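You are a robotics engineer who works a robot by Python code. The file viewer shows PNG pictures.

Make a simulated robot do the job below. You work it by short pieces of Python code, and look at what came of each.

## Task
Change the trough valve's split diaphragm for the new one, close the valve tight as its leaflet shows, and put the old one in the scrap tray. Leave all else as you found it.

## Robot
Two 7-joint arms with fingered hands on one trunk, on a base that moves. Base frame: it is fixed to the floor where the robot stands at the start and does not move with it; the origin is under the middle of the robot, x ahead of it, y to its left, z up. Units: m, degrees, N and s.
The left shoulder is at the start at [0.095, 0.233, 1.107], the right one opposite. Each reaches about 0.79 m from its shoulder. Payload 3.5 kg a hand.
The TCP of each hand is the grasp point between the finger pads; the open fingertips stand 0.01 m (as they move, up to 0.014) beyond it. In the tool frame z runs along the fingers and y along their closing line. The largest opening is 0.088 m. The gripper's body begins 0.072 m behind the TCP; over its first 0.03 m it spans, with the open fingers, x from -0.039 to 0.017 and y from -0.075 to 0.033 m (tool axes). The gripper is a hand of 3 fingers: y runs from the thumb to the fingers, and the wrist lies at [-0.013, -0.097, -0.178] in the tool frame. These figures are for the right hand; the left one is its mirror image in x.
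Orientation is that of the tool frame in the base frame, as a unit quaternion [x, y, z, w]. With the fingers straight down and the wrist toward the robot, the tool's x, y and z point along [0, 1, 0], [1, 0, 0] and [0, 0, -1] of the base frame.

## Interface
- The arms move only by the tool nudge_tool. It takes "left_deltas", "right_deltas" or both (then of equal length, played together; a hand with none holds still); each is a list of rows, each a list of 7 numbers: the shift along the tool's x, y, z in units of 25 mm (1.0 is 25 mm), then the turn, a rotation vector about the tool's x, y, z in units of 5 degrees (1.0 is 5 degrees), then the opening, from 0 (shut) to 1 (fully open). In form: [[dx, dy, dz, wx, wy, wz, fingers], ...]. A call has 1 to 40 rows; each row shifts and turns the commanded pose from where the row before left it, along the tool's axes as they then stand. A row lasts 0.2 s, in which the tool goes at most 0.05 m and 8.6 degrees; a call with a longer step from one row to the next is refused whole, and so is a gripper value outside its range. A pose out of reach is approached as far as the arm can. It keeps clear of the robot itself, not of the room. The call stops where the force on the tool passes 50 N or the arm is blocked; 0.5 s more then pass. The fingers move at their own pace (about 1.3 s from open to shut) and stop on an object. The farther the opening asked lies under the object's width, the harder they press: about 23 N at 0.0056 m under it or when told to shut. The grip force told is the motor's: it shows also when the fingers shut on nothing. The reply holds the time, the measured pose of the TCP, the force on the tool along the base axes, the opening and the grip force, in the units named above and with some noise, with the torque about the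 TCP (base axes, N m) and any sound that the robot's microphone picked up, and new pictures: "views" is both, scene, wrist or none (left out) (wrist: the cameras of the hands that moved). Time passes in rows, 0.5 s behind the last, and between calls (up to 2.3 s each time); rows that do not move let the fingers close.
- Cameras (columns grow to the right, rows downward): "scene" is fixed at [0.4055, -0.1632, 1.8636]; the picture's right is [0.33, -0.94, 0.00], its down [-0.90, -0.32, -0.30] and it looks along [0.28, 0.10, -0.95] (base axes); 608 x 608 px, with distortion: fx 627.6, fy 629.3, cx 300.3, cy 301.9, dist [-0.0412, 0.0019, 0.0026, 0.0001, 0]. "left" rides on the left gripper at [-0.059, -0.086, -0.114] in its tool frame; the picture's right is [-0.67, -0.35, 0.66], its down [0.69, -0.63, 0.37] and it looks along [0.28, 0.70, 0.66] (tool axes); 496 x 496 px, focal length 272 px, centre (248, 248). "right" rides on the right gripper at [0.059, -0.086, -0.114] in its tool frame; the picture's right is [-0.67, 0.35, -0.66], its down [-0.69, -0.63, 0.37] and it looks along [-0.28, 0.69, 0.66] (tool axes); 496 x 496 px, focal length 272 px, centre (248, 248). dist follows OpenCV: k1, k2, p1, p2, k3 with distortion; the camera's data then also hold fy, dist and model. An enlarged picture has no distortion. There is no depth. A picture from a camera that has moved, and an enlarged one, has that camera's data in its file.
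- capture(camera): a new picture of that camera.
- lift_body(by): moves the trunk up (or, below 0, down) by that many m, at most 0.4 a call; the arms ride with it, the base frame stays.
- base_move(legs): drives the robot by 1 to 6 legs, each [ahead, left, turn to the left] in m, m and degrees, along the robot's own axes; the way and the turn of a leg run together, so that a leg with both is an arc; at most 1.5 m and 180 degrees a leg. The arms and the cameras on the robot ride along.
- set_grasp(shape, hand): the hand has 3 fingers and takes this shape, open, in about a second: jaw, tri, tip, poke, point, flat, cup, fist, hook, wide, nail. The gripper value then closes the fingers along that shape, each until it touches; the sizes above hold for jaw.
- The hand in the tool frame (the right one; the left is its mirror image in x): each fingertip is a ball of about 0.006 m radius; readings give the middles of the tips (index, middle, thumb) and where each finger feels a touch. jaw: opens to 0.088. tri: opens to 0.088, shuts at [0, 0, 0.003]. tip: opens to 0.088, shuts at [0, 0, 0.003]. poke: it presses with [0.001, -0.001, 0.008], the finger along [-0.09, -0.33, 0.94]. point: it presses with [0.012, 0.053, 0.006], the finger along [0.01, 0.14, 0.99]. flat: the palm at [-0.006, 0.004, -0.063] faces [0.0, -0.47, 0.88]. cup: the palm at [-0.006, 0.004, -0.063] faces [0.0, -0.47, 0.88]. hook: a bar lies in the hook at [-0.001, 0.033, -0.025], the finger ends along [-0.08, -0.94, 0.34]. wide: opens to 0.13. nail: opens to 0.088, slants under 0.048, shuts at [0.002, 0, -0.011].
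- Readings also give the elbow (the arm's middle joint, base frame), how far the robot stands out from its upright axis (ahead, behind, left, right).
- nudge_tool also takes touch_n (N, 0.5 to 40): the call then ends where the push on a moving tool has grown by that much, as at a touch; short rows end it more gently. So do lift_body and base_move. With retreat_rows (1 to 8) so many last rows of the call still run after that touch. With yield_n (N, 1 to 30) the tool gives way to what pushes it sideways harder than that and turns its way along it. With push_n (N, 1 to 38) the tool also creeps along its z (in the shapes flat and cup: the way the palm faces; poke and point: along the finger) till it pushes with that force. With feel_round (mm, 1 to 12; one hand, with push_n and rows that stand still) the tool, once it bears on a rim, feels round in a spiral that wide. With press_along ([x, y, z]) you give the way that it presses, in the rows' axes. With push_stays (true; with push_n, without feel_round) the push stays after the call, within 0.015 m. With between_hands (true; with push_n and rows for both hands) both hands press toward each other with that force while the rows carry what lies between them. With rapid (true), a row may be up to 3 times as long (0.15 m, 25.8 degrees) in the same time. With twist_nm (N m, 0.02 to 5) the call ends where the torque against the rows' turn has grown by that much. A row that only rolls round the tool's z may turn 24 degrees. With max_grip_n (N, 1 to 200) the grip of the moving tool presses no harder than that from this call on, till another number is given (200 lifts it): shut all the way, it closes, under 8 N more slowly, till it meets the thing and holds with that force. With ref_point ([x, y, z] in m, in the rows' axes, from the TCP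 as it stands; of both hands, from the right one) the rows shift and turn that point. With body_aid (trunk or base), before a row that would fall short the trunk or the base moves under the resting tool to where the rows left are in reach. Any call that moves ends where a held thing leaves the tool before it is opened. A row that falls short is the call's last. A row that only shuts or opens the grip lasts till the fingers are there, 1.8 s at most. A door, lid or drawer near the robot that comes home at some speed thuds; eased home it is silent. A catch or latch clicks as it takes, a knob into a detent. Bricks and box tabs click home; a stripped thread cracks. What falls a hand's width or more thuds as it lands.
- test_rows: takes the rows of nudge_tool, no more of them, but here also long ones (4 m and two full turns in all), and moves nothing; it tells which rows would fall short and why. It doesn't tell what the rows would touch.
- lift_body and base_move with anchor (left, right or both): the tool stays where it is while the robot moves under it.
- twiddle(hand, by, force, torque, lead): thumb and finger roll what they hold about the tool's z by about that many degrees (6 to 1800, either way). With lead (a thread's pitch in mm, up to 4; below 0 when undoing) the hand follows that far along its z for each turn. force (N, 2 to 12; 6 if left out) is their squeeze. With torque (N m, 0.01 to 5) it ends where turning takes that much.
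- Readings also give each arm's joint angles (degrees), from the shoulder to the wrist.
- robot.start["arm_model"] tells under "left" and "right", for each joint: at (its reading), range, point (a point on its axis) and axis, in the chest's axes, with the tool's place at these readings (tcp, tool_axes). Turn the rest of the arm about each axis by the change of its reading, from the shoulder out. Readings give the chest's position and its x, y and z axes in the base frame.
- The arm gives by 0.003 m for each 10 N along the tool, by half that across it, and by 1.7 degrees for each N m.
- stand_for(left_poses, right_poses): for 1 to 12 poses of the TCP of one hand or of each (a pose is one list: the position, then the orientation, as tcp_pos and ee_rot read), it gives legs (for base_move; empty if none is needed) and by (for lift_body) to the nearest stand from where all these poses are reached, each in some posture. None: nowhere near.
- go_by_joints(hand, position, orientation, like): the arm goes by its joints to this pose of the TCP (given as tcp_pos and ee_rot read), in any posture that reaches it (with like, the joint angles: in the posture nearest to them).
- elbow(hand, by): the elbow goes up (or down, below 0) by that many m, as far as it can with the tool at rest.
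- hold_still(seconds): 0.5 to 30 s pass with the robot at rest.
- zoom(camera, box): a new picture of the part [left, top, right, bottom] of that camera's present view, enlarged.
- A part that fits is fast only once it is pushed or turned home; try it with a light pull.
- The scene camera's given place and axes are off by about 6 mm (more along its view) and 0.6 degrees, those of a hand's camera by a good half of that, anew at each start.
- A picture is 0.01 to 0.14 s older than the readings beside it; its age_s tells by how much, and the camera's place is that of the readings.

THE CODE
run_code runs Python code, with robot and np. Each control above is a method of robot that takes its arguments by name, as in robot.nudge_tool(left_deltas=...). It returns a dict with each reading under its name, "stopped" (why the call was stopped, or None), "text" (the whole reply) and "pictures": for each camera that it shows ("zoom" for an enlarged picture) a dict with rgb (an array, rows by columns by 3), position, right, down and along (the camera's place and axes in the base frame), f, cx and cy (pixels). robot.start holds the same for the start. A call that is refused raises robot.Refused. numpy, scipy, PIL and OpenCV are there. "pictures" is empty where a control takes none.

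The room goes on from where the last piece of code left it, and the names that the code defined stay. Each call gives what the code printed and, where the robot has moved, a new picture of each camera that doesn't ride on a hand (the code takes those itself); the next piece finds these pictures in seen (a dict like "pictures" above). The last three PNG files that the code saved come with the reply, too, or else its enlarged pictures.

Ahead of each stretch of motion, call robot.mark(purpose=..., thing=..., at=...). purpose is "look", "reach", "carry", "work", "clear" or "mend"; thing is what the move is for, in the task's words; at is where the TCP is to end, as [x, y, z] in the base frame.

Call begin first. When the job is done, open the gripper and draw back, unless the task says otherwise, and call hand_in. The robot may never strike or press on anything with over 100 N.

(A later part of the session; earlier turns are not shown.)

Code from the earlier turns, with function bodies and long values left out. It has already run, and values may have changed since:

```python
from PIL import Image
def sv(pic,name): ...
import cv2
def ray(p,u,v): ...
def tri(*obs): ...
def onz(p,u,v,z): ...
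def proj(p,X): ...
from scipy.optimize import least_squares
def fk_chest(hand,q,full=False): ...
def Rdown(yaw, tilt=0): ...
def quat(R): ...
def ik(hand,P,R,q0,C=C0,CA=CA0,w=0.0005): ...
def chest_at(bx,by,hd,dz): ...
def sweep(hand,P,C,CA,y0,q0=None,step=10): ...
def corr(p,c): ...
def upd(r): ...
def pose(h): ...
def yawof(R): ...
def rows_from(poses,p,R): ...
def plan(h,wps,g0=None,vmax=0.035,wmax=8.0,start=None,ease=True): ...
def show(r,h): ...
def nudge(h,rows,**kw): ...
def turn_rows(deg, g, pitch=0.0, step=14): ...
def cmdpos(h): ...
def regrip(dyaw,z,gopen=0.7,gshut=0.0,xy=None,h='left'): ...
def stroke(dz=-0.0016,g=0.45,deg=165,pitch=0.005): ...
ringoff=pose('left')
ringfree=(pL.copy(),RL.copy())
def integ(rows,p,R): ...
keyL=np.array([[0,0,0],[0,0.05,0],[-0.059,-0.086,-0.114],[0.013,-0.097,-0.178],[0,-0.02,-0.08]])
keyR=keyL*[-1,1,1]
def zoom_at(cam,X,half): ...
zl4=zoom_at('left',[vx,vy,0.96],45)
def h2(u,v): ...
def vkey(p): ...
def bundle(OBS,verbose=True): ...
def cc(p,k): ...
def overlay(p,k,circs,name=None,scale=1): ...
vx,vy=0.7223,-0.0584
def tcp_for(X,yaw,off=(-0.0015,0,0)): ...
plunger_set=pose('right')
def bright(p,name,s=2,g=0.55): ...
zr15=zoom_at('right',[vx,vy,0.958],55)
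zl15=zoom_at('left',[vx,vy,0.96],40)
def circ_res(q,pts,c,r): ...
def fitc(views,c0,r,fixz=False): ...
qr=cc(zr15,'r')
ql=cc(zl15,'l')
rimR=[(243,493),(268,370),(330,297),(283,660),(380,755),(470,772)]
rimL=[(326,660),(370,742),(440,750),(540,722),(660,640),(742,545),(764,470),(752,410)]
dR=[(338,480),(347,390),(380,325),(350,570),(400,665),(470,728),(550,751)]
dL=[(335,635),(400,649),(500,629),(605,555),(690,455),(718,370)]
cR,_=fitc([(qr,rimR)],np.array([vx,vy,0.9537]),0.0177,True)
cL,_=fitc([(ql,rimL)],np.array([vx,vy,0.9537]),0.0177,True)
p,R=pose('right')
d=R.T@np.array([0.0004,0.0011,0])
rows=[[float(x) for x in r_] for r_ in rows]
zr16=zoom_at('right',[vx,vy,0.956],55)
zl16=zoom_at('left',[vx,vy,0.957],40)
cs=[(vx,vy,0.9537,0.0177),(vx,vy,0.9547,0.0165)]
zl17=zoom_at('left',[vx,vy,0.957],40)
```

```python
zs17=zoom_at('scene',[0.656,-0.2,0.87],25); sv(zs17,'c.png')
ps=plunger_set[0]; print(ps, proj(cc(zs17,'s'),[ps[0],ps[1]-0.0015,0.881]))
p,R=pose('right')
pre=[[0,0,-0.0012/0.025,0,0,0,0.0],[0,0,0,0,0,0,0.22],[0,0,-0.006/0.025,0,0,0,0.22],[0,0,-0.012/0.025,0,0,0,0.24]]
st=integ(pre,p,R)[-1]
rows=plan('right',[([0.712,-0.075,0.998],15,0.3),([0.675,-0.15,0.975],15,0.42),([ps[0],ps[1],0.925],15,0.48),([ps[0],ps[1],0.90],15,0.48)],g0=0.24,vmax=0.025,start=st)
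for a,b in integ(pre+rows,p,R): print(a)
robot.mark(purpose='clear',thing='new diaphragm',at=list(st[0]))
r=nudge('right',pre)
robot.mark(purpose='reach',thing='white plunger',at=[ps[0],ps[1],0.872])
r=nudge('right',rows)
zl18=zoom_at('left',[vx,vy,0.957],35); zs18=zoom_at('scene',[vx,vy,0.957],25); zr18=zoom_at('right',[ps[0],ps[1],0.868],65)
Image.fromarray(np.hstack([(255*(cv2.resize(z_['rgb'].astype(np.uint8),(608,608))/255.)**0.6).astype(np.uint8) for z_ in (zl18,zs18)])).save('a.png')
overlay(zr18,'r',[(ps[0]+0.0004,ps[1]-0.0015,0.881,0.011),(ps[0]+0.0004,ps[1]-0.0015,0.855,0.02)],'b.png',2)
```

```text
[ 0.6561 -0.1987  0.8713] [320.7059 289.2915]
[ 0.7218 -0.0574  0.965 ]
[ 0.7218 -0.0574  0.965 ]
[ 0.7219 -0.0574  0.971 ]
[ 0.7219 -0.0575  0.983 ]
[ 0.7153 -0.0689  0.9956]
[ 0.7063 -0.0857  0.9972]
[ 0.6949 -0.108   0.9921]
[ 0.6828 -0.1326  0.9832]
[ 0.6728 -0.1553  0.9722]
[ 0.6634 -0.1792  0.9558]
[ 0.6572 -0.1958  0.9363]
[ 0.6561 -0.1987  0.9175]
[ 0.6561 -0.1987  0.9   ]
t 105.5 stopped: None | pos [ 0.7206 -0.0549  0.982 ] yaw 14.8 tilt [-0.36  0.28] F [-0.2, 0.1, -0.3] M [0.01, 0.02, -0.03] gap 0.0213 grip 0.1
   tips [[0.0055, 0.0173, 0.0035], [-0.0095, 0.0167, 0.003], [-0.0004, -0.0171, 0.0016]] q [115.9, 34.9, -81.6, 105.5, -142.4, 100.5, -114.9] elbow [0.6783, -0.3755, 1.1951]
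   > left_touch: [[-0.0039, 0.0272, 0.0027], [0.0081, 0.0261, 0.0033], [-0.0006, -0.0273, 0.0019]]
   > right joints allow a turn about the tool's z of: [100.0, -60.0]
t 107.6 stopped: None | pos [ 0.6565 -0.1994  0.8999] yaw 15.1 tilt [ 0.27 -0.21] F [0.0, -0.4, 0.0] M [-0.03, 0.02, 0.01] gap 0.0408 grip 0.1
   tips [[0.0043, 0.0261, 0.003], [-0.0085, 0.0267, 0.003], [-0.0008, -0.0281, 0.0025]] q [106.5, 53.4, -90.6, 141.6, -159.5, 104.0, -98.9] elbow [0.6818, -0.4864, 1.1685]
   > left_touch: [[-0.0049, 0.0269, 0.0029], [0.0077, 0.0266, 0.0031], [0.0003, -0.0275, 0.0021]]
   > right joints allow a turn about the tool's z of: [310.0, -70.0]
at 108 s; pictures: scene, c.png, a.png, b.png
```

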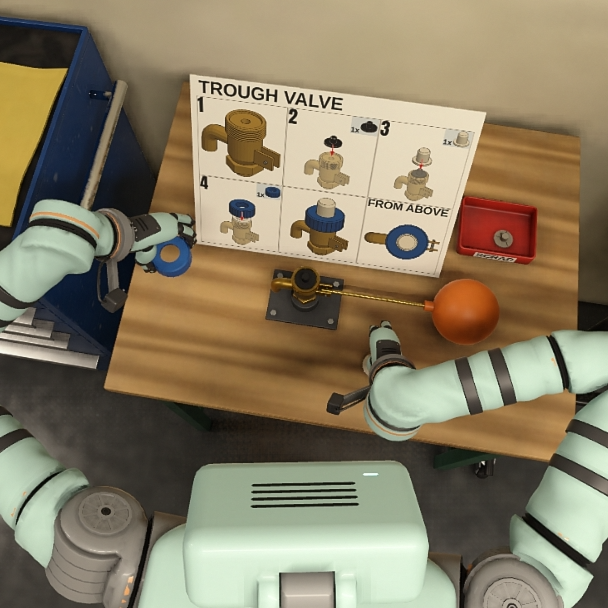

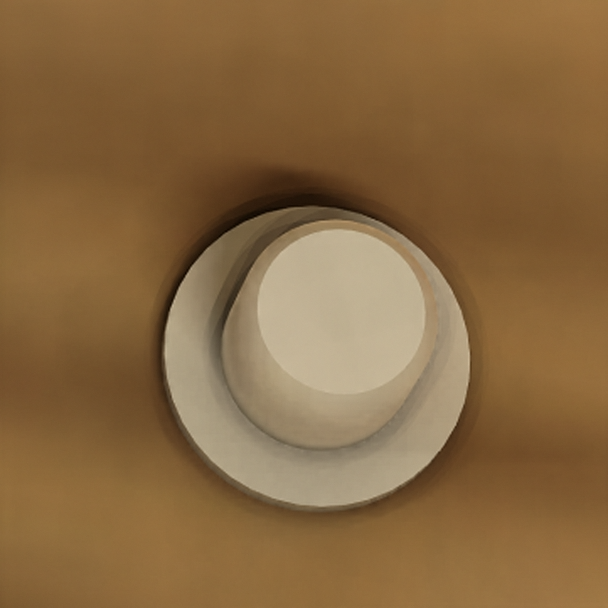

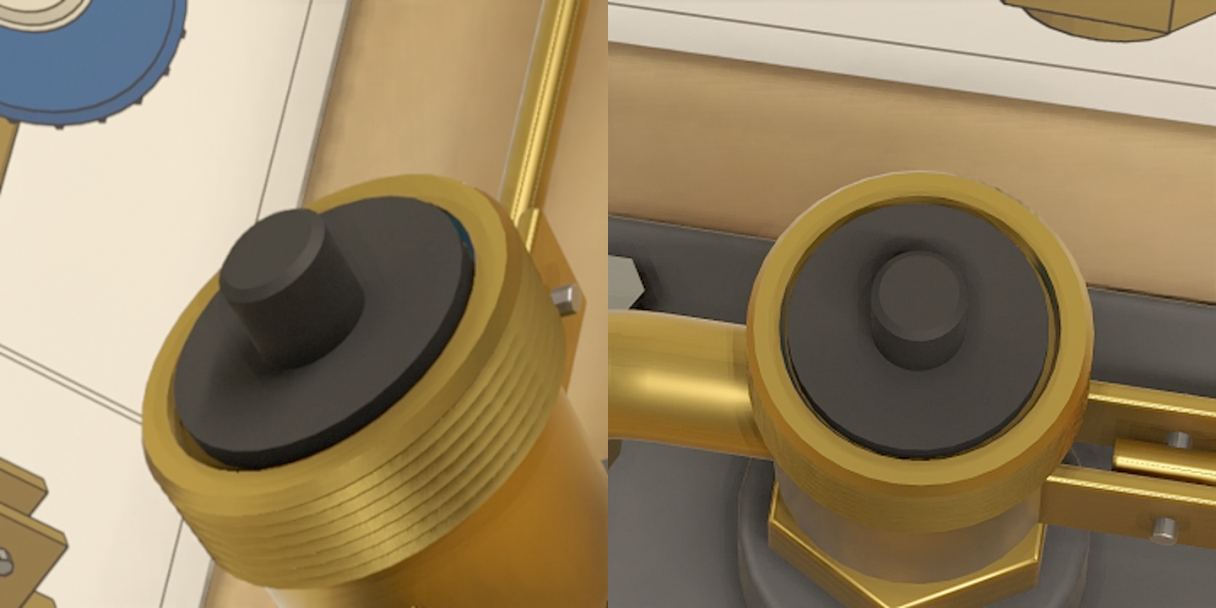

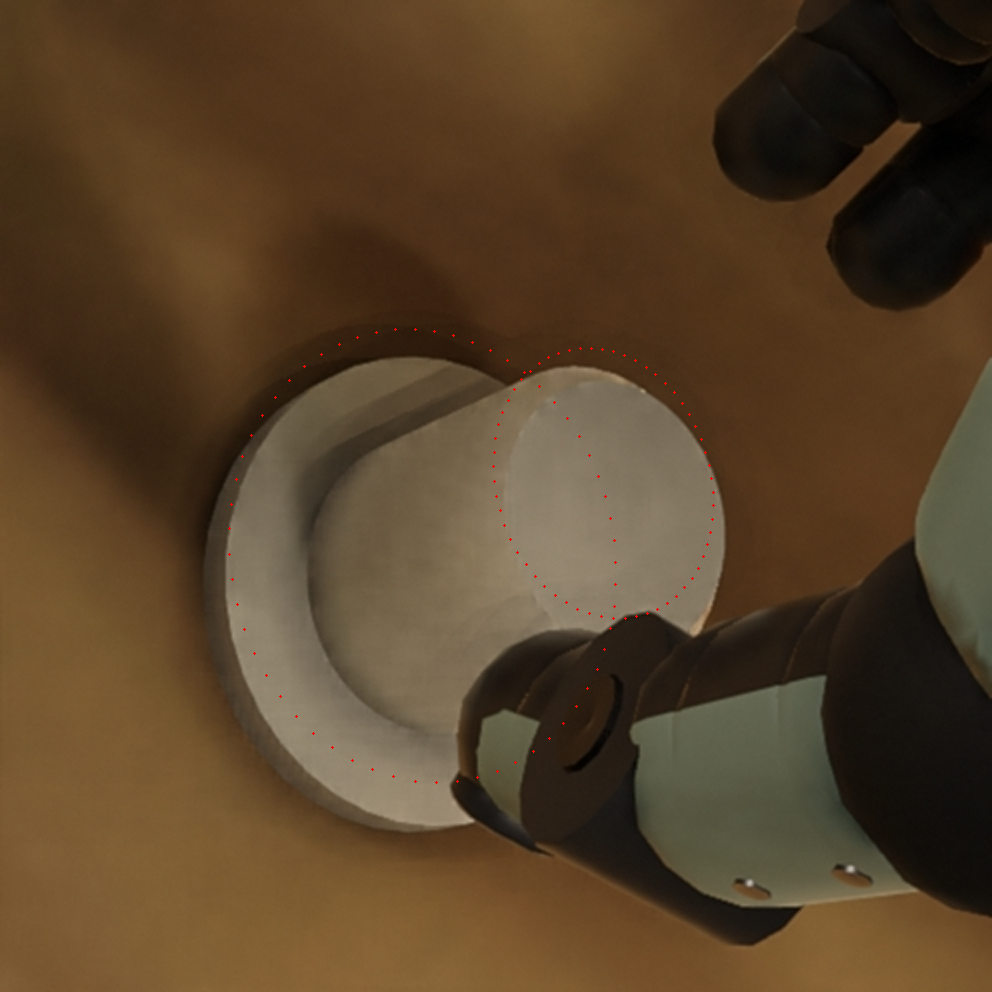

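```python
X,res=tri((cc(zr18,'r'),)+h2(616,513),(cc(zs17,'s'),342,311)); print(X,res)
b=onz(cc(zr18,'r'),*h2(616,513),0.881); print(b, onz(cc(zs17,'s'),342,311,0.881))
G=tcp_for([(X[0]+b[0])/2,(X[1]+b[1])/2,0.8718],15,off=(-0.002,0,0)); print(G)
rows=plan('right',[([G[0],G[1],0.886],15,0.47),(G,15,0.45)],vmax=0.012)+[[0,0,0,0,0,0,0.0],[0,0,0,0,0,0,0.0]]
r=nudge('right',rows,max_grip_n=12)
zr19=zoom_at('right',[G[0],G[1],0.866],70); sv(zr19,'a.png')
```

```text
[ 0.6544 -0.2031  0.8817] [0.0007, 0.0007]
[ 0.6553 -0.2027  0.881 ] [ 0.6543 -0.2037  0.881 ]
[ 0.6543 -0.2009  0.8718]
t 110.3 stopped: None | pos [ 0.6534 -0.2006  0.8707] yaw 15.1 tilt [0.07 0.09] F [0.1, 0.5, 0.1] M [-0.01, 0.01, 0.01] gap 0.0184 grip 8.4
   tips [[0.0057, 0.0129, 0.0026], [-0.0087, 0.0149, 0.0038], [0.0005, -0.0172, 0.0019]] q [105.9, 51.9, -96.1, 141.5, -163.7, 101.5, -94.2] elbow [0.6875, -0.4763, 1.1553]
   > left_mean force: [-0.05, 0.05, -0.42]
   > left_touch: [[-0.005, 0.0273, 0.0031], [0.008, 0.0264, 0.0031], [-0.0001, -0.0271, 0.0024]]
   > right_mean force: [0.48, -0.09, 0.55]
   > right_touch: [[0.0023, 0.0092, 0.0028], [-0.0073, 0.0112, 0.0045], [-0.001, -0.0134, 0.0021]]
   > right joints allow a turn about the tool's z of: [310.0, -70.0]
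at 110 s; pictures: scene, a.png
```

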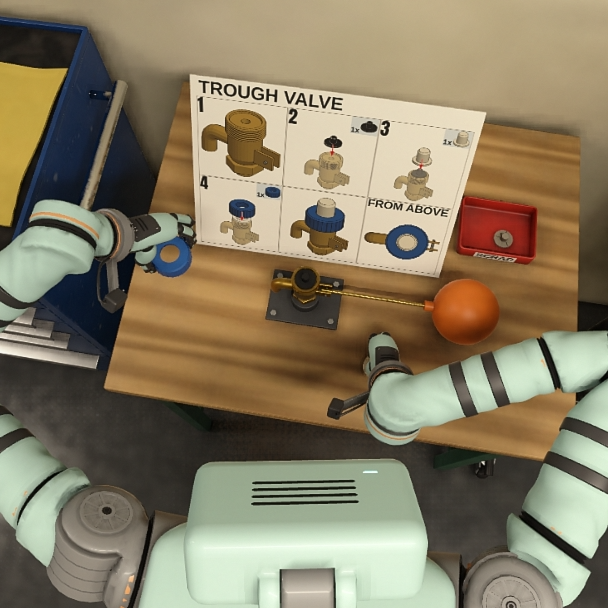

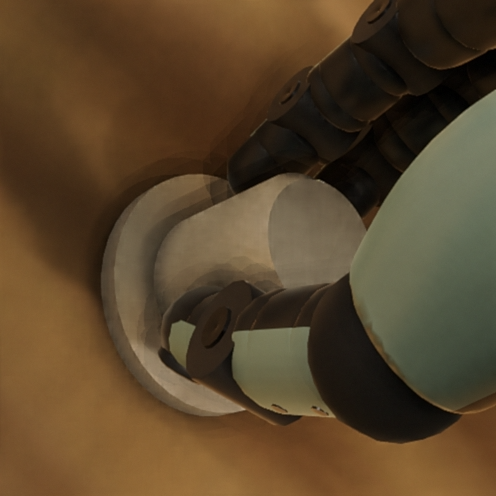

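```python
p,R=pose('right')
G=tcp_for([vx,vy,0.991],15,off=(-0.002,-0.001,0))
rows=plan('right',[([p[0],p[1],0.92],15,0),([0.668,-0.16,0.985],15,0),([0.703,-0.09,1.014],15,0),([G[0],G[1],1.004],15,0),(G,15,0)],vmax=0.024)
for a,b in integ(rows,p,R): print(a)
robot.mark(purpose='carry',thing='white plunger',at=[G[0],G[1],0.975])
r=nudge('right',rows)
zr20=zoom_at('right',[vx,vy,0.968],65); zl20=zoom_at('left',[vx,vy,0.97],45)
cs=[(vx,vy,0.9537,0.0177),(vx,vy,0.9715,0.02),(vx,vy,1.0015,0.011)]
for z_,k,nm in((zr20,'r','a.png'),(zl20,'l','b.png')):
    im=overlay(z_,k,cs,None,2); Image.fromarray((255*(im/255.)**0.7).astype(np.uint8)).save(nm)
```

```text
[ 0.6534 -0.2006  0.8867]
[ 0.6534 -0.2006  0.9058]
[ 0.6536 -0.2001  0.9263]
[ 0.6566 -0.1913  0.9492]
[ 0.6624 -0.1748  0.9713]
[ 0.6693 -0.1568  0.9874]
[ 0.6788 -0.1364  1.0001]
[ 0.6904 -0.1137  1.0098]
[ 0.7017 -0.0923  1.014 ]
[ 0.7145 -0.07    1.0115]
[ 0.7226 -0.0564  1.005 ]
[ 0.7227 -0.0562  0.991 ]
t 113.2 stopped: None | pos [ 0.7226 -0.0562  0.9905] yaw 15.0 tilt [-0.21 -0.27] F [-1.0, 1.0, 0.2] M [-0.01, -0.01, 0.01] gap 0.0181 grip 8.6
   tips [[0.0052, 0.0127, 0.0031], [-0.0084, 0.0144, 0.004], [0.0002, -0.0175, 0.0015]] q [120.8, 35.5, -84.8, 104.7, -137.0, 97.1, -113.7] elbow [0.6721, -0.3756, 1.2154]
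   > left_touch: [[-0.0042, 0.0267, 0.003], [0.0068, 0.0255, 0.0025], [0.0, -0.0264, 0.0034]]
   > right_touch: [[0.0017, 0.0096, 0.0029], [-0.0086, 0.0115, 0.0026], [-0.0011, -0.0136, 0.003]]
   > right joints allow a turn about the tool's z of: [90.0, -50.0]
at 113 s; pictures: scene, a.png, b.png
```

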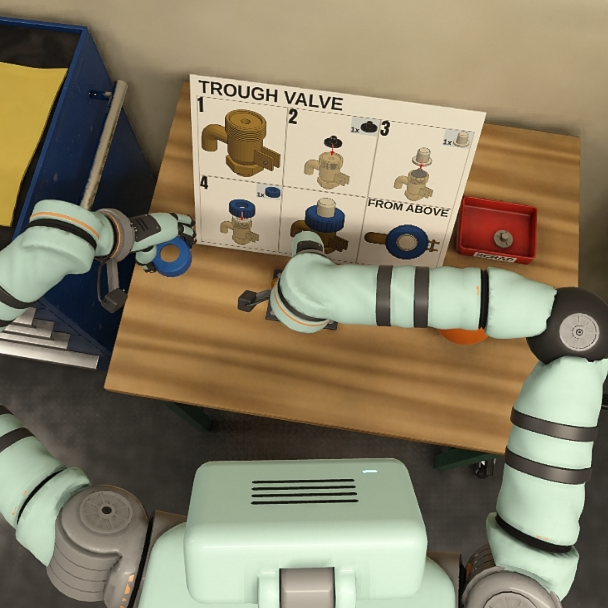

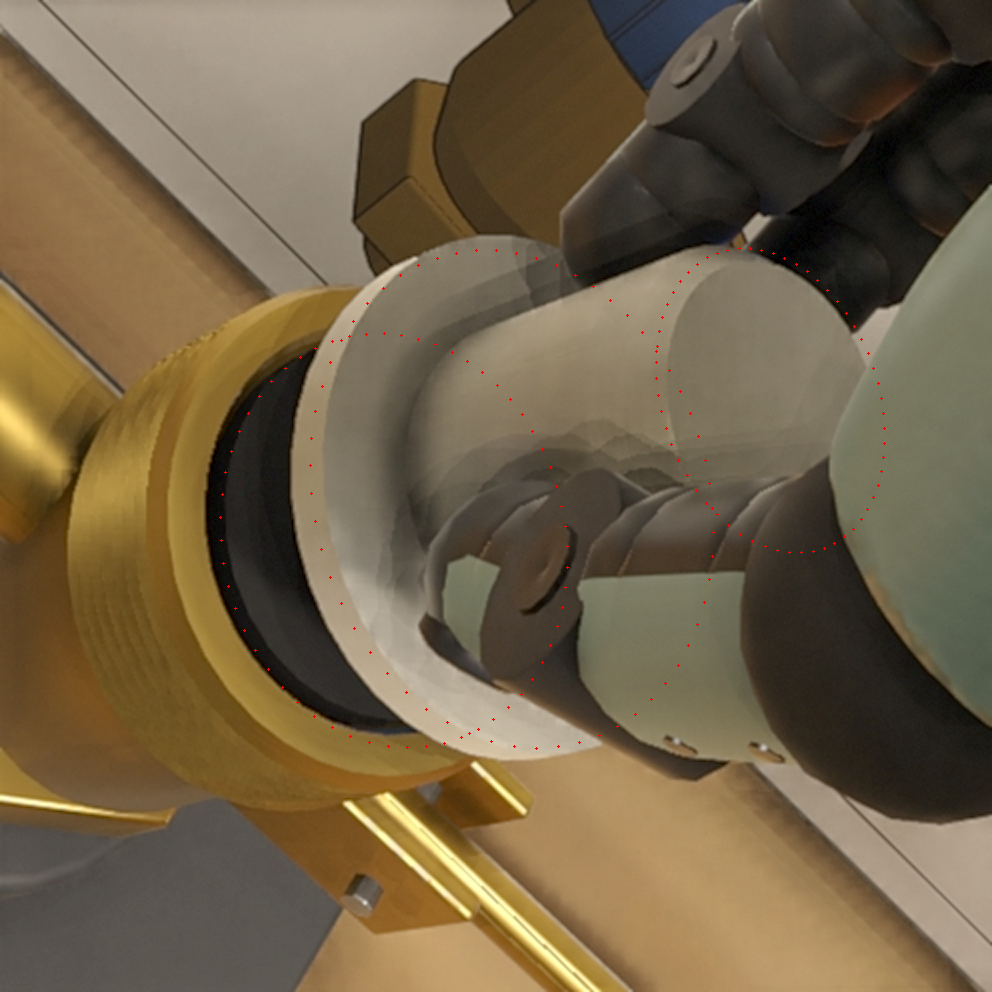

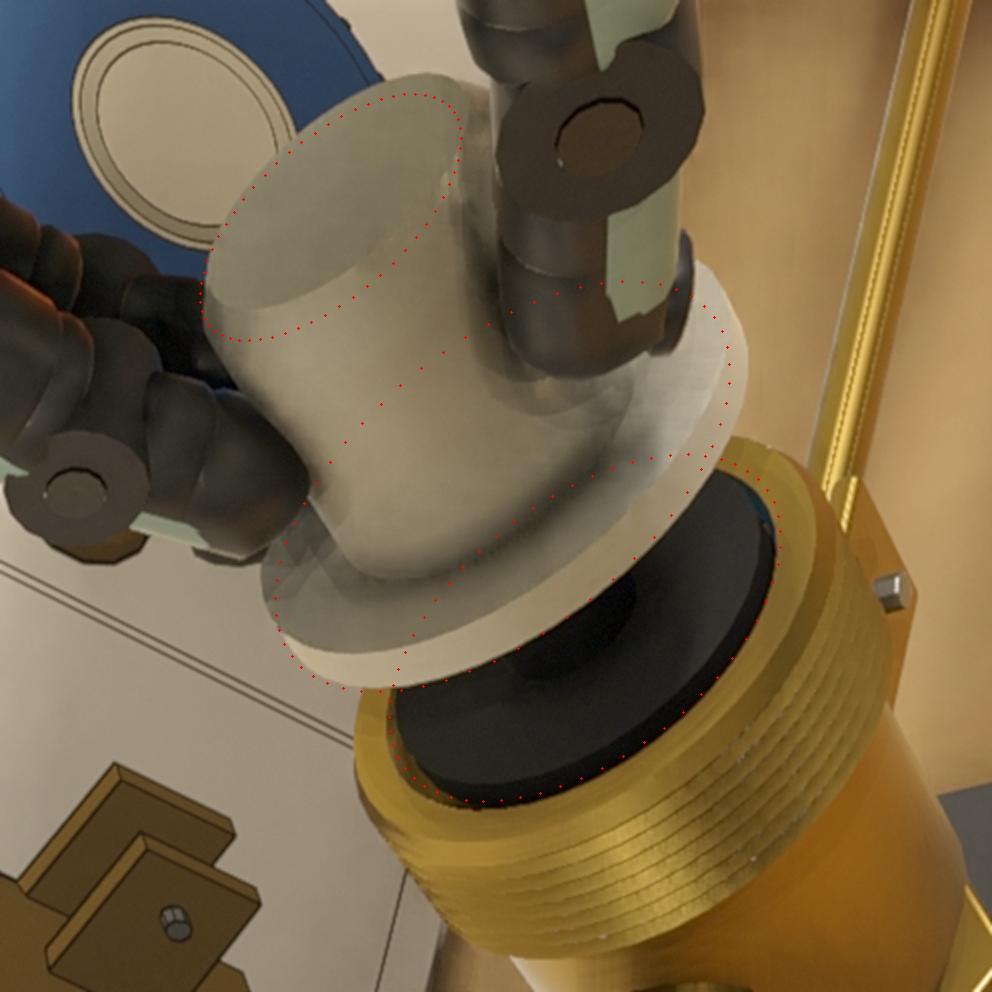

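```python
qr=cc(zr20,'r');ql=cc(zl20,'l')
rimR=[(206,505),(215,440),(255,378),(300,350),(222,610),(280,690),(380,734)]
rimL=[(389,720),(420,785),(485,809),(600,782),(700,703),(765,610),(777,540),(755,485)]
fR=[(291,470),(297,400),(322,335),(303,570),(345,660),(420,733)]
fL=[(290,650),(370,688),(480,667),(600,590),(690,500),(742,410)]
cR,_=fitc([(qr,rimR)],np.array([vx,vy,0.9537]),0.0177,True); print(cR,_)
cL,_=fitc([(ql,rimL)],np.array([vx,vy,0.9537]),0.0177,True); print(cL,_)
for z in (0.970,0.971,0.972,0.973):
    a,ra=fitc([(qr,fR)],np.array([vx,vy,z]),0.0205,True); b,rb=fitc([(ql,fL)],np.array([vx,vy,z]),0.0205,True)
    print(z,(a-cR)[:2]*1000,(b-cL)[:2]*1000,ra,rb)
tR=onz(qr,*h2(772,398),1.0015);tL=onz(ql,*h2(338,191),1.0015); print((tR-cR)[:2]*1000,(tL-cL)[:2]*1000)
```

```text
[ 0.7217 -0.0572  0.9537] [ 0.02  0.3  -0.06 -0.63  0.21 -0.12 -0.47]
[ 0.7219 -0.0574  0.9537] [-0.   -0.44 -0.08  0.46 -0.13 -0.12 -0.28  0.01]
0.97 [ 0.0083 -1.1071] [ 1.1417 -3.0651] [-0.28  0.03  0.25 -0.08  0.07  0.13] [ 0.35  0.05  0.06 -0.45  0.02  0.55]
0.971 [-0.5675 -0.8983] [ 0.2991 -2.1959] [-0.27  0.03  0.22 -0.05  0.08  0.1 ] [ 0.28  0.05  0.09 -0.42  0.01  0.49]
0.972 [-1.1435 -0.6892] [-0.5434 -1.3269] [-0.25  0.03  0.18 -0.03  0.09  0.06] [ 0.21  0.05  0.12 -0.4  -0.    0.42]
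0.973 [-1.7198 -0.4801] [-1.386 -0.458] [-0.23  0.02  0.15 -0.01  0.09  0.03] [ 0.14  0.05  0.15 -0.38 -0.02  0.36]
[ 0.2745 -1.137 ] [ 0.4601 -3.4419]
at 113 s; pictures: none, as the robot has not moved
```

```python
p,R=pose('right')
d=R.T@np.array([0.0011,0.0007,0])
rows=[[d[0]*0.6/0.025,d[1]*0.6/0.025,0.002/0.025,0,0,0,0],[d[0]*0.4/0.025,d[1]*0.4/0.025,0.002/0.025,0,0,0,0]]+[[0,0,0.002/0.025,0,0,0,0]]*5+[[0,0,0.0012/0.025,0,0,0,0]]*6
rows=[[float(x) for x in r_] for r_ in rows]
r=nudge('right',rows,touch_n=3)
zr21=zoom_at('right',[vx,vy,0.966],65); zl21=zoom_at('left',[vx,vy,0.96],45)
cs=[(vx,vy,0.9537,0.0208),(vx,vy,0.9555,0.0205),(vx,vy,0.9852,0.011)]
for z_,k,nm in((zr21,'r','a.png'),(zl21,'l','b.png')):
    im=overlay(z_,k,cs,None,2); Image.fromarray((255*(im/255.)**0.7).astype(np.uint8)).save(nm)
```

```text
t 116.2 stopped: stopped in row 13 (right hand): the force on the tool changed by as much as was asked; the commanded pose now lies on the row's line, as far along as the tool got | pos [ 0.7242 -0.0556  0.9745] yaw 14.9 tilt [-0.21 -0.27] F [-0.6, 0.6, 0.6] M [0.01, 0.01, 0.0] gap 0.0177 grip 11.8
   tips [[0.0052, 0.0127, 0.0031], [-0.0084, 0.0136, 0.0023], [0.0007, -0.0171, 0.0034]] q [117.8, 34.6, -85.1, 104.6, -139.9, 96.7, -112.8] elbow [0.6752, -0.3739, 1.2016]
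   > left_touch: [[-0.0051, 0.0271, 0.003], [0.0069, 0.0262, 0.0026], [0.0, -0.027, 0.0023]]
   > right_touch: [[0.0023, 0.0086, 0.0032], [-0.0078, 0.0109, 0.003], [0.0001, -0.013, 0.0027]]
   > right joints allow a turn about the tool's z of: [90.0, -60.0]
   > stopped in row 13 (right hand): the force on the tool changed by as much as was asked; the commanded pose now lies on the row's line, as far along as the tool got
at 116 s; pictures: scene, a.png, b.png
```

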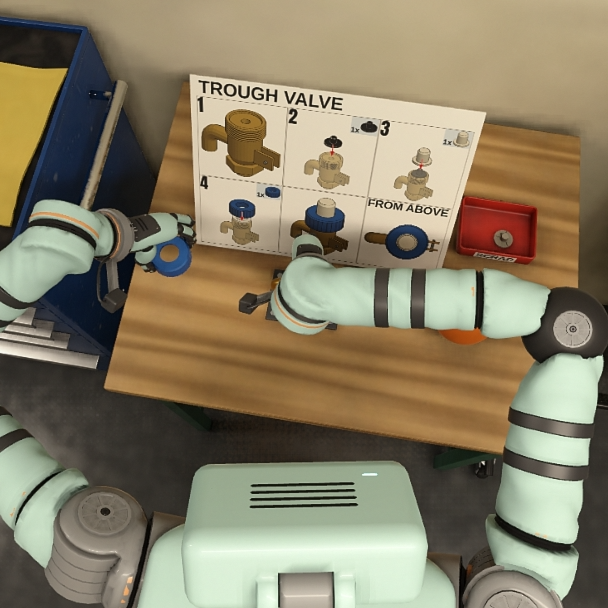

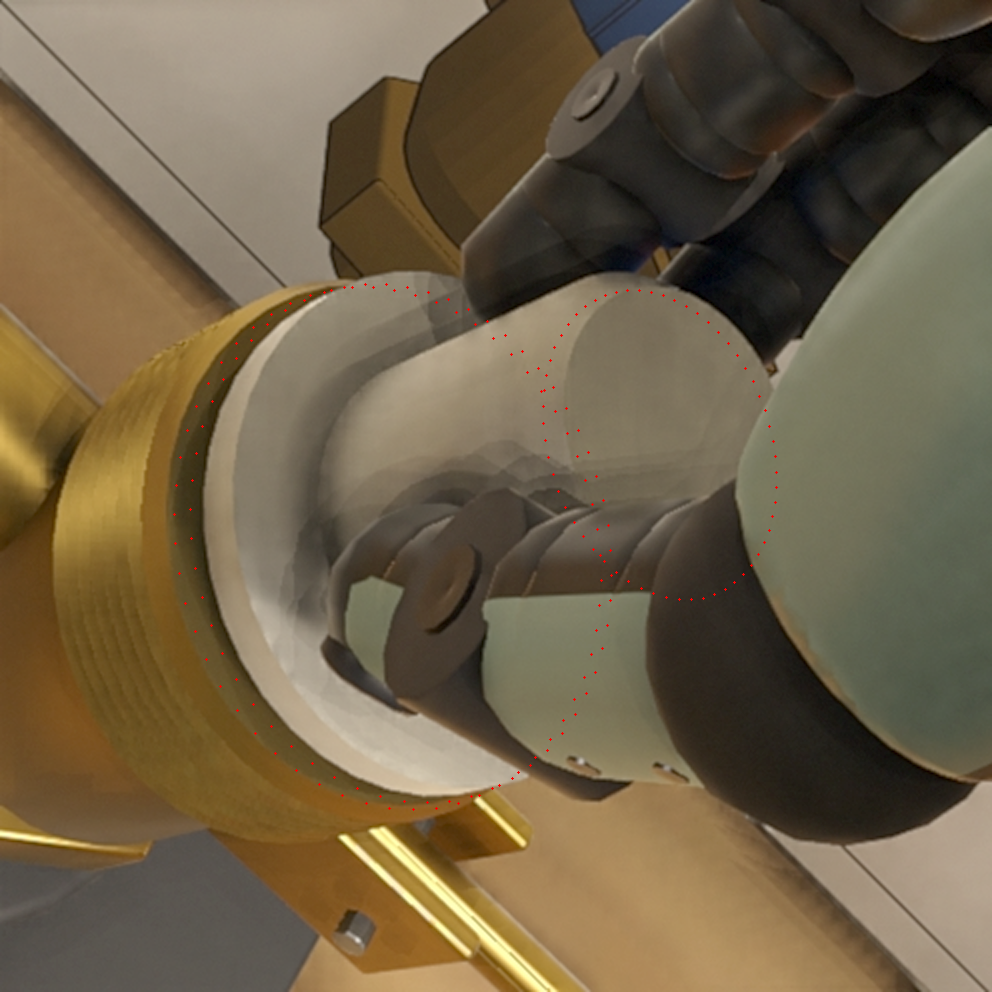

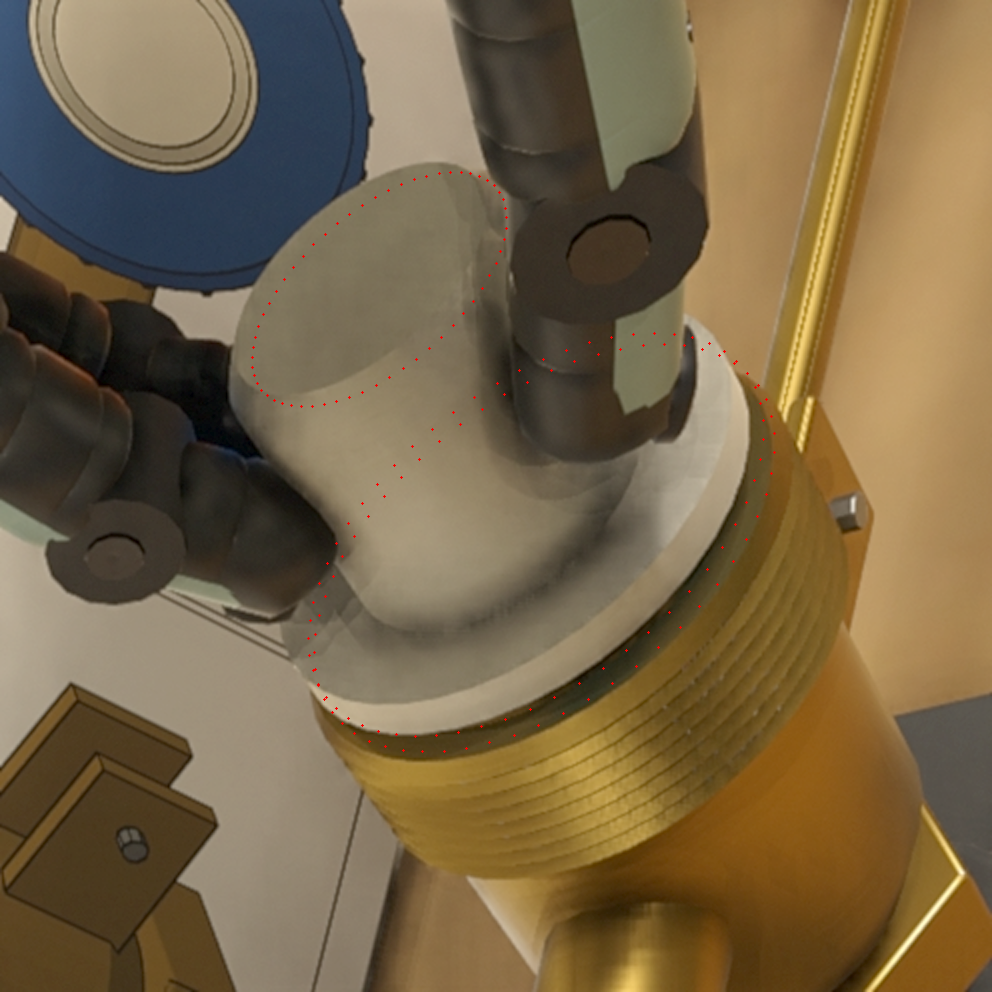

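```python
p,R=pose('right')
d=R.T@np.array([-0.0007,0.0,0])
robot.mark(purpose='work',thing='white plunger',at=[p[0]-0.0007,p[1],p[2]-0.001])
rows=[[float(d[0]/0.025),float(d[1]/0.025),0,0,0,0,0],[0,0,0.0012/0.025,0,0,0,0],[0,0,0,0,0,0,0],[0,0,0,0,0,0,0]]
r=nudge('right',rows)
zl22=zoom_at('left',[vx,vy,0.96],45); bright(zl22,'a.png',2,0.7)
p,R=pose('right')
RPARK=[0.675,-0.315,1.045]
preR=[[0,0,-0.0011/0.025,0,0,0,0.0],[0,0,0,0,0,0,0.45],[0,0,-0.008/0.025,0,0,0,0.45],[0,0,-0.016/0.025,0,0,0,0.45]]
st=integ(preR,p,R)[-1]
rowsR=plan('right',[([0.718,-0.08,1.02],16,0.5),([0.695,-0.2,1.045],23,0.6),(RPARK,30,0.7)],g0=0.45,vmax=0.035,start=st)
print(ringfree[0],ringoff[0])
LG=np.array([0.7232,-0.0596,1.008])
rowsL=plan('left',[([0.70,0.02,1.042],10,0.45),([LG[0],LG[1],1.024],39,0.45),(LG,40,0.45)],vmax=0.024)
dl=4; n=max(len(rowsL)+dl,len(rowsR))
RL_=[[0,0,0,0,0,0,0.45]]*dl+rowsL; RR_=rowsR+[[0,0,0,0,0,0,0.7]]*(n-len(rowsR))
for (a,Ra),(b,Rb) in zip(integ(RL_,*pose('left')),integ(RR_,*st)):
    A=a+keyL@Ra.T;Bq=b+keyR@Rb.T
    print(a,b,np.linalg.norm(A[:,None]-Bq[None],axis=2).min().round(3))
print(robot.test_rows(left_deltas=[[0,0,0,0,0,0,0.45]]*len(preR)+RL_,right_deltas=preR+RR_)['text'])
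```

```text
t 117.2 stopped: None | pos [ 0.7242 -0.0556  0.974 ] yaw 14.9 tilt [-0.05 -0.25] F [0.1, -0.3, 2.7] M [0.0, -0.01, -0.03] gap 0.0183 grip 11.6
   tips [[0.0051, 0.0103, 0.0031], [-0.0084, 0.0136, 0.0023], [0.0013, -0.0173, 0.0022]] q [117.7, 34.5, -85.2, 104.7, -140.0, 96.7, -112.7] elbow [0.6757, -0.3743, 1.2039]
   > left_mean force: [0.32, 0.13, -0.27]
   > left_touch: [[-0.0038, 0.0271, 0.0025], [0.0079, 0.0259, 0.0029], [0.0003, -0.0265, 0.0021]]
   > right_mean force: [0.07, 0.05, 2.37]
   > right_touch: [[0.003, 0.0094, 0.0034], [-0.0079, 0.0109, 0.0034], [-0.0007, -0.0133, 0.0022]]
   > right joints allow a turn about the tool's z of: [90.0, -60.0]
[ 0.7234 -0.0606  0.9698] [ 0.7219 -0.0582  0.9605]
[0.6625 0.1249 1.035 ] [ 0.7194 -0.074   1.0167] 0.17
[0.6625 0.1249 1.035 ] [ 0.7132 -0.1022  1.0282] 0.196
[0.6625 0.1249 1.035 ] [ 0.7061 -0.1389  1.0381] 0.227
[0.6625 0.1249 1.035 ] [ 0.6987 -0.1798  1.0442] 0.264
[0.6665 0.1148 1.0369] [ 0.6914 -0.2198  1.045 ] 0.294
[0.6713 0.1023 1.0387] [ 0.6848 -0.2573  1.045 ] 0.32
[0.6767 0.0878 1.0402] [ 0.6792 -0.2899  1.045 ] 0.333
[0.6825 0.0717 1.0412] [ 0.675 -0.315  1.045] 0.335
[0.6886 0.0545 1.0418] [ 0.675 -0.315  1.045] 0.308
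[0.6946 0.0364 1.042 ] [ 0.675 -0.315  1.045] 0.282
[0.7006 0.018  1.042 ] [ 0.675 -0.315  1.045] 0.257
[ 0.7074 -0.0042  1.0408] [ 0.675 -0.315  1.045] 0.232
[ 0.7142 -0.0277  1.0377] [ 0.675 -0.315  1.045] 0.208
[ 0.7196 -0.0467  1.0333] [ 0.675 -0.315  1.045] 0.183
[ 0.7226 -0.0575  1.0279] [ 0.675 -0.315  1.045] 0.167
[ 0.7232 -0.0596  1.0212] [ 0.675 -0.315  1.045] 0.16
[ 0.7232 -0.0596  1.008 ] [ 0.675 -0.315  1.045] 0.153
every row is in reach
left fingertips at the last pose, as now bent (base frame): [[0.751, -0.044, 1.005], [0.741, -0.034, 1.005], [0.702, -0.079, 1.006]]
right fingertips at the last pose, as now bent (base frame): [[0.682, -0.304, 1.039], [0.691, -0.315, 1.039], [0.659, -0.322, 1.04]]
at 117 s; pictures: scene, a.png
```

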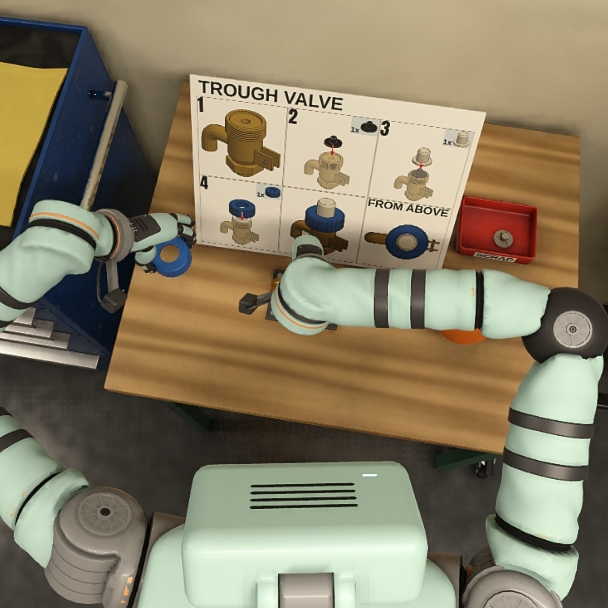

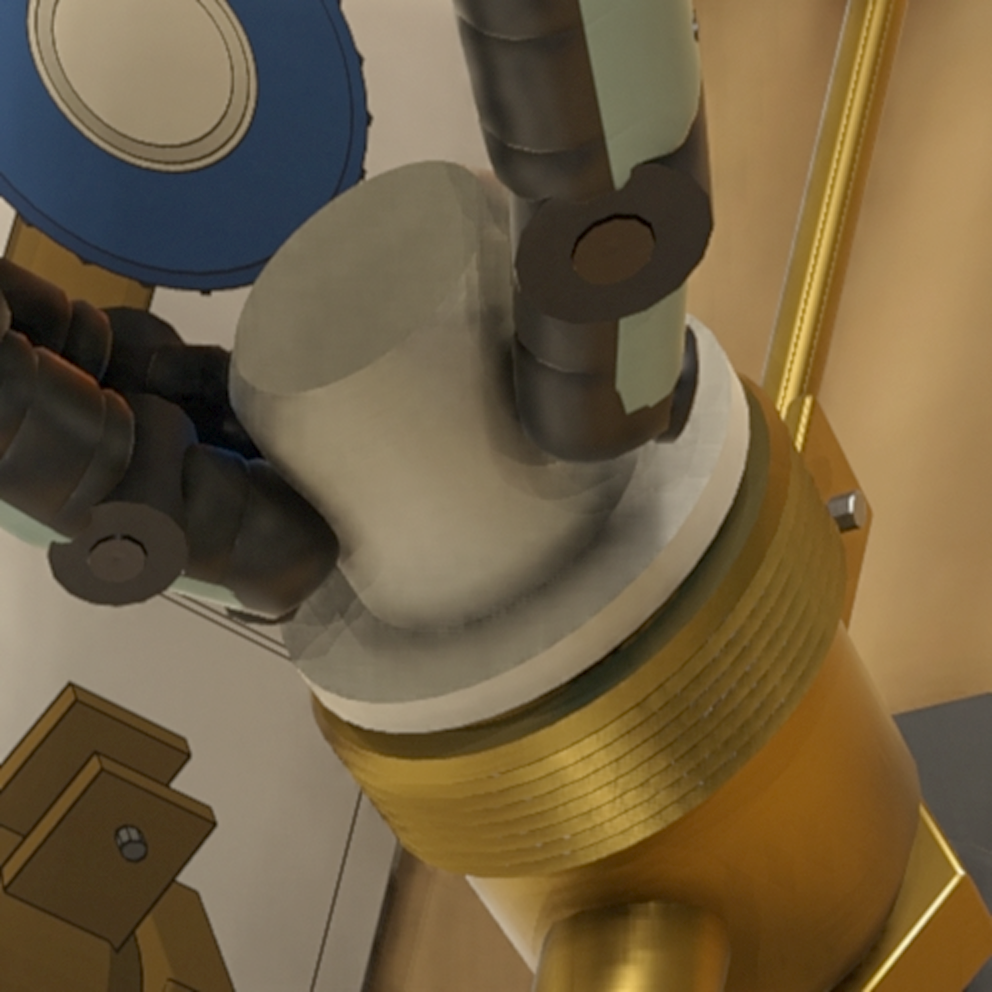

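```python
robot.mark(purpose='clear',thing='white plunger',at=RPARK)
r=nudge('right',preR)
zl23=zoom_at('left',[vx,vy,0.96],45); zr23=zoom_at('right',[vx,vy,0.966],65)
robot.mark(purpose='carry',thing='blue ring nut',at=[LG[0],LG[1],0.961])
r=upd(robot.nudge_tool(left_deltas=RL_,right_deltas=RR_,views='wrist')); show(r,'left'); show(r,'right')
Image.fromarray(np.hstack([zl4['rgb'],zl23['rgb'],zr23['rgb']]).astype(np.uint8)).save('c.png')
zl24=zoom_at('left',[vx,vy,0.985],75); zr24=zoom_at('right',[vx,vy,0.985],55)
cs=[(vx,vy,0.9555,0.0205),(vx,vy,0.9852,0.011),(vx,vy,0.9955,0.028),(vx,vy,1.0145,0.014)]
for z_,k,nm in((zr24,'r','a.png'),(zl24,'l','b.png')):
    im=overlay(z_,k,cs,None,2); Image.fromarray((255*(im/255.)**0.7).astype(np.uint8)).save(nm)
```

```text
t 119.4 stopped: None | pos [ 0.7229 -0.0559  0.997 ] yaw 14.9 tilt [-0.21 -0.27] F [0.6, -0.8, 1.1] M [0.02, 0.01, -0.01] gap 0.038 grip 0.1
   tips [[0.0062, 0.0251, 0.0033], [-0.0088, 0.026, 0.0033], [-0.0001, -0.0263, 0.0033]] q [120.3, 35.5, -83.9, 104.1, -137.3, 97.8, -114.8] elbow [0.6718, -0.3754, 1.2194]
   > left_touch: [[-0.0036, 0.0269, 0.0042], [0.0082, 0.0253, 0.0027], [0.0001, -0.0274, 0.0035]]
   > right joints allow a turn about the tool's z of: [90.0, -50.0]
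t 124.0 stopped: None | pos [ 0.7244 -0.0593  1.0094] yaw 39.8 tilt [-0.26 -0.01] F [0.2, 0.4, -0.5] M [-0.03, 0.02, -0.01] gap 0.0444 grip 18.5
   tips [[-0.0047, 0.0304, 0.0051], [0.0092, 0.029, 0.0027], [0.0007, -0.0291, 0.0026]] q [115.3, 43.7, -78.0, 109.9, 121.0, -128.5, 161.6] elbow [0.5485, 0.1616, 1.2042]
   > left_touch: [[-0.0042, 0.0263, 0.0043], [0.0085, 0.026, 0.0031], [0.0, -0.0271, 0.0025]]
   > left joints allow a turn about the tool's z of: [160.0, -50.0]
   > right joints allow a turn about the tool's z of: [0.0, -20.0]
t 124.0 stopped: None | pos [ 0.6755 -0.316   1.0416] yaw 29.9 tilt [0.02 0.26] F [-1.0, 0.6, -0.4] M [-0.03, 0.0, 0.0] gap 0.062 grip 0.0
   tips [[0.0048, 0.0357, 0.0036], [-0.0093, 0.0359, 0.003], [0.0004, -0.0366, 0.0024]] q [113.2, 97.1, -72.0, 144.1, -114.3, 81.2, -142.2] elbow [0.5419, -0.6596, 1.2184]
   > left_touch: [[-0.0042, 0.0263, 0.0043], [0.0085, 0.026, 0.0031], [0.0, -0.0271, 0.0025]]
   > left joints allow a turn about the tool's z of: [160.0, -50.0]
   > right joints allow a turn about the tool's z of: [0.0, -20.0]
at 124 s; pictures: scene, c.png, a.png, b.png
```

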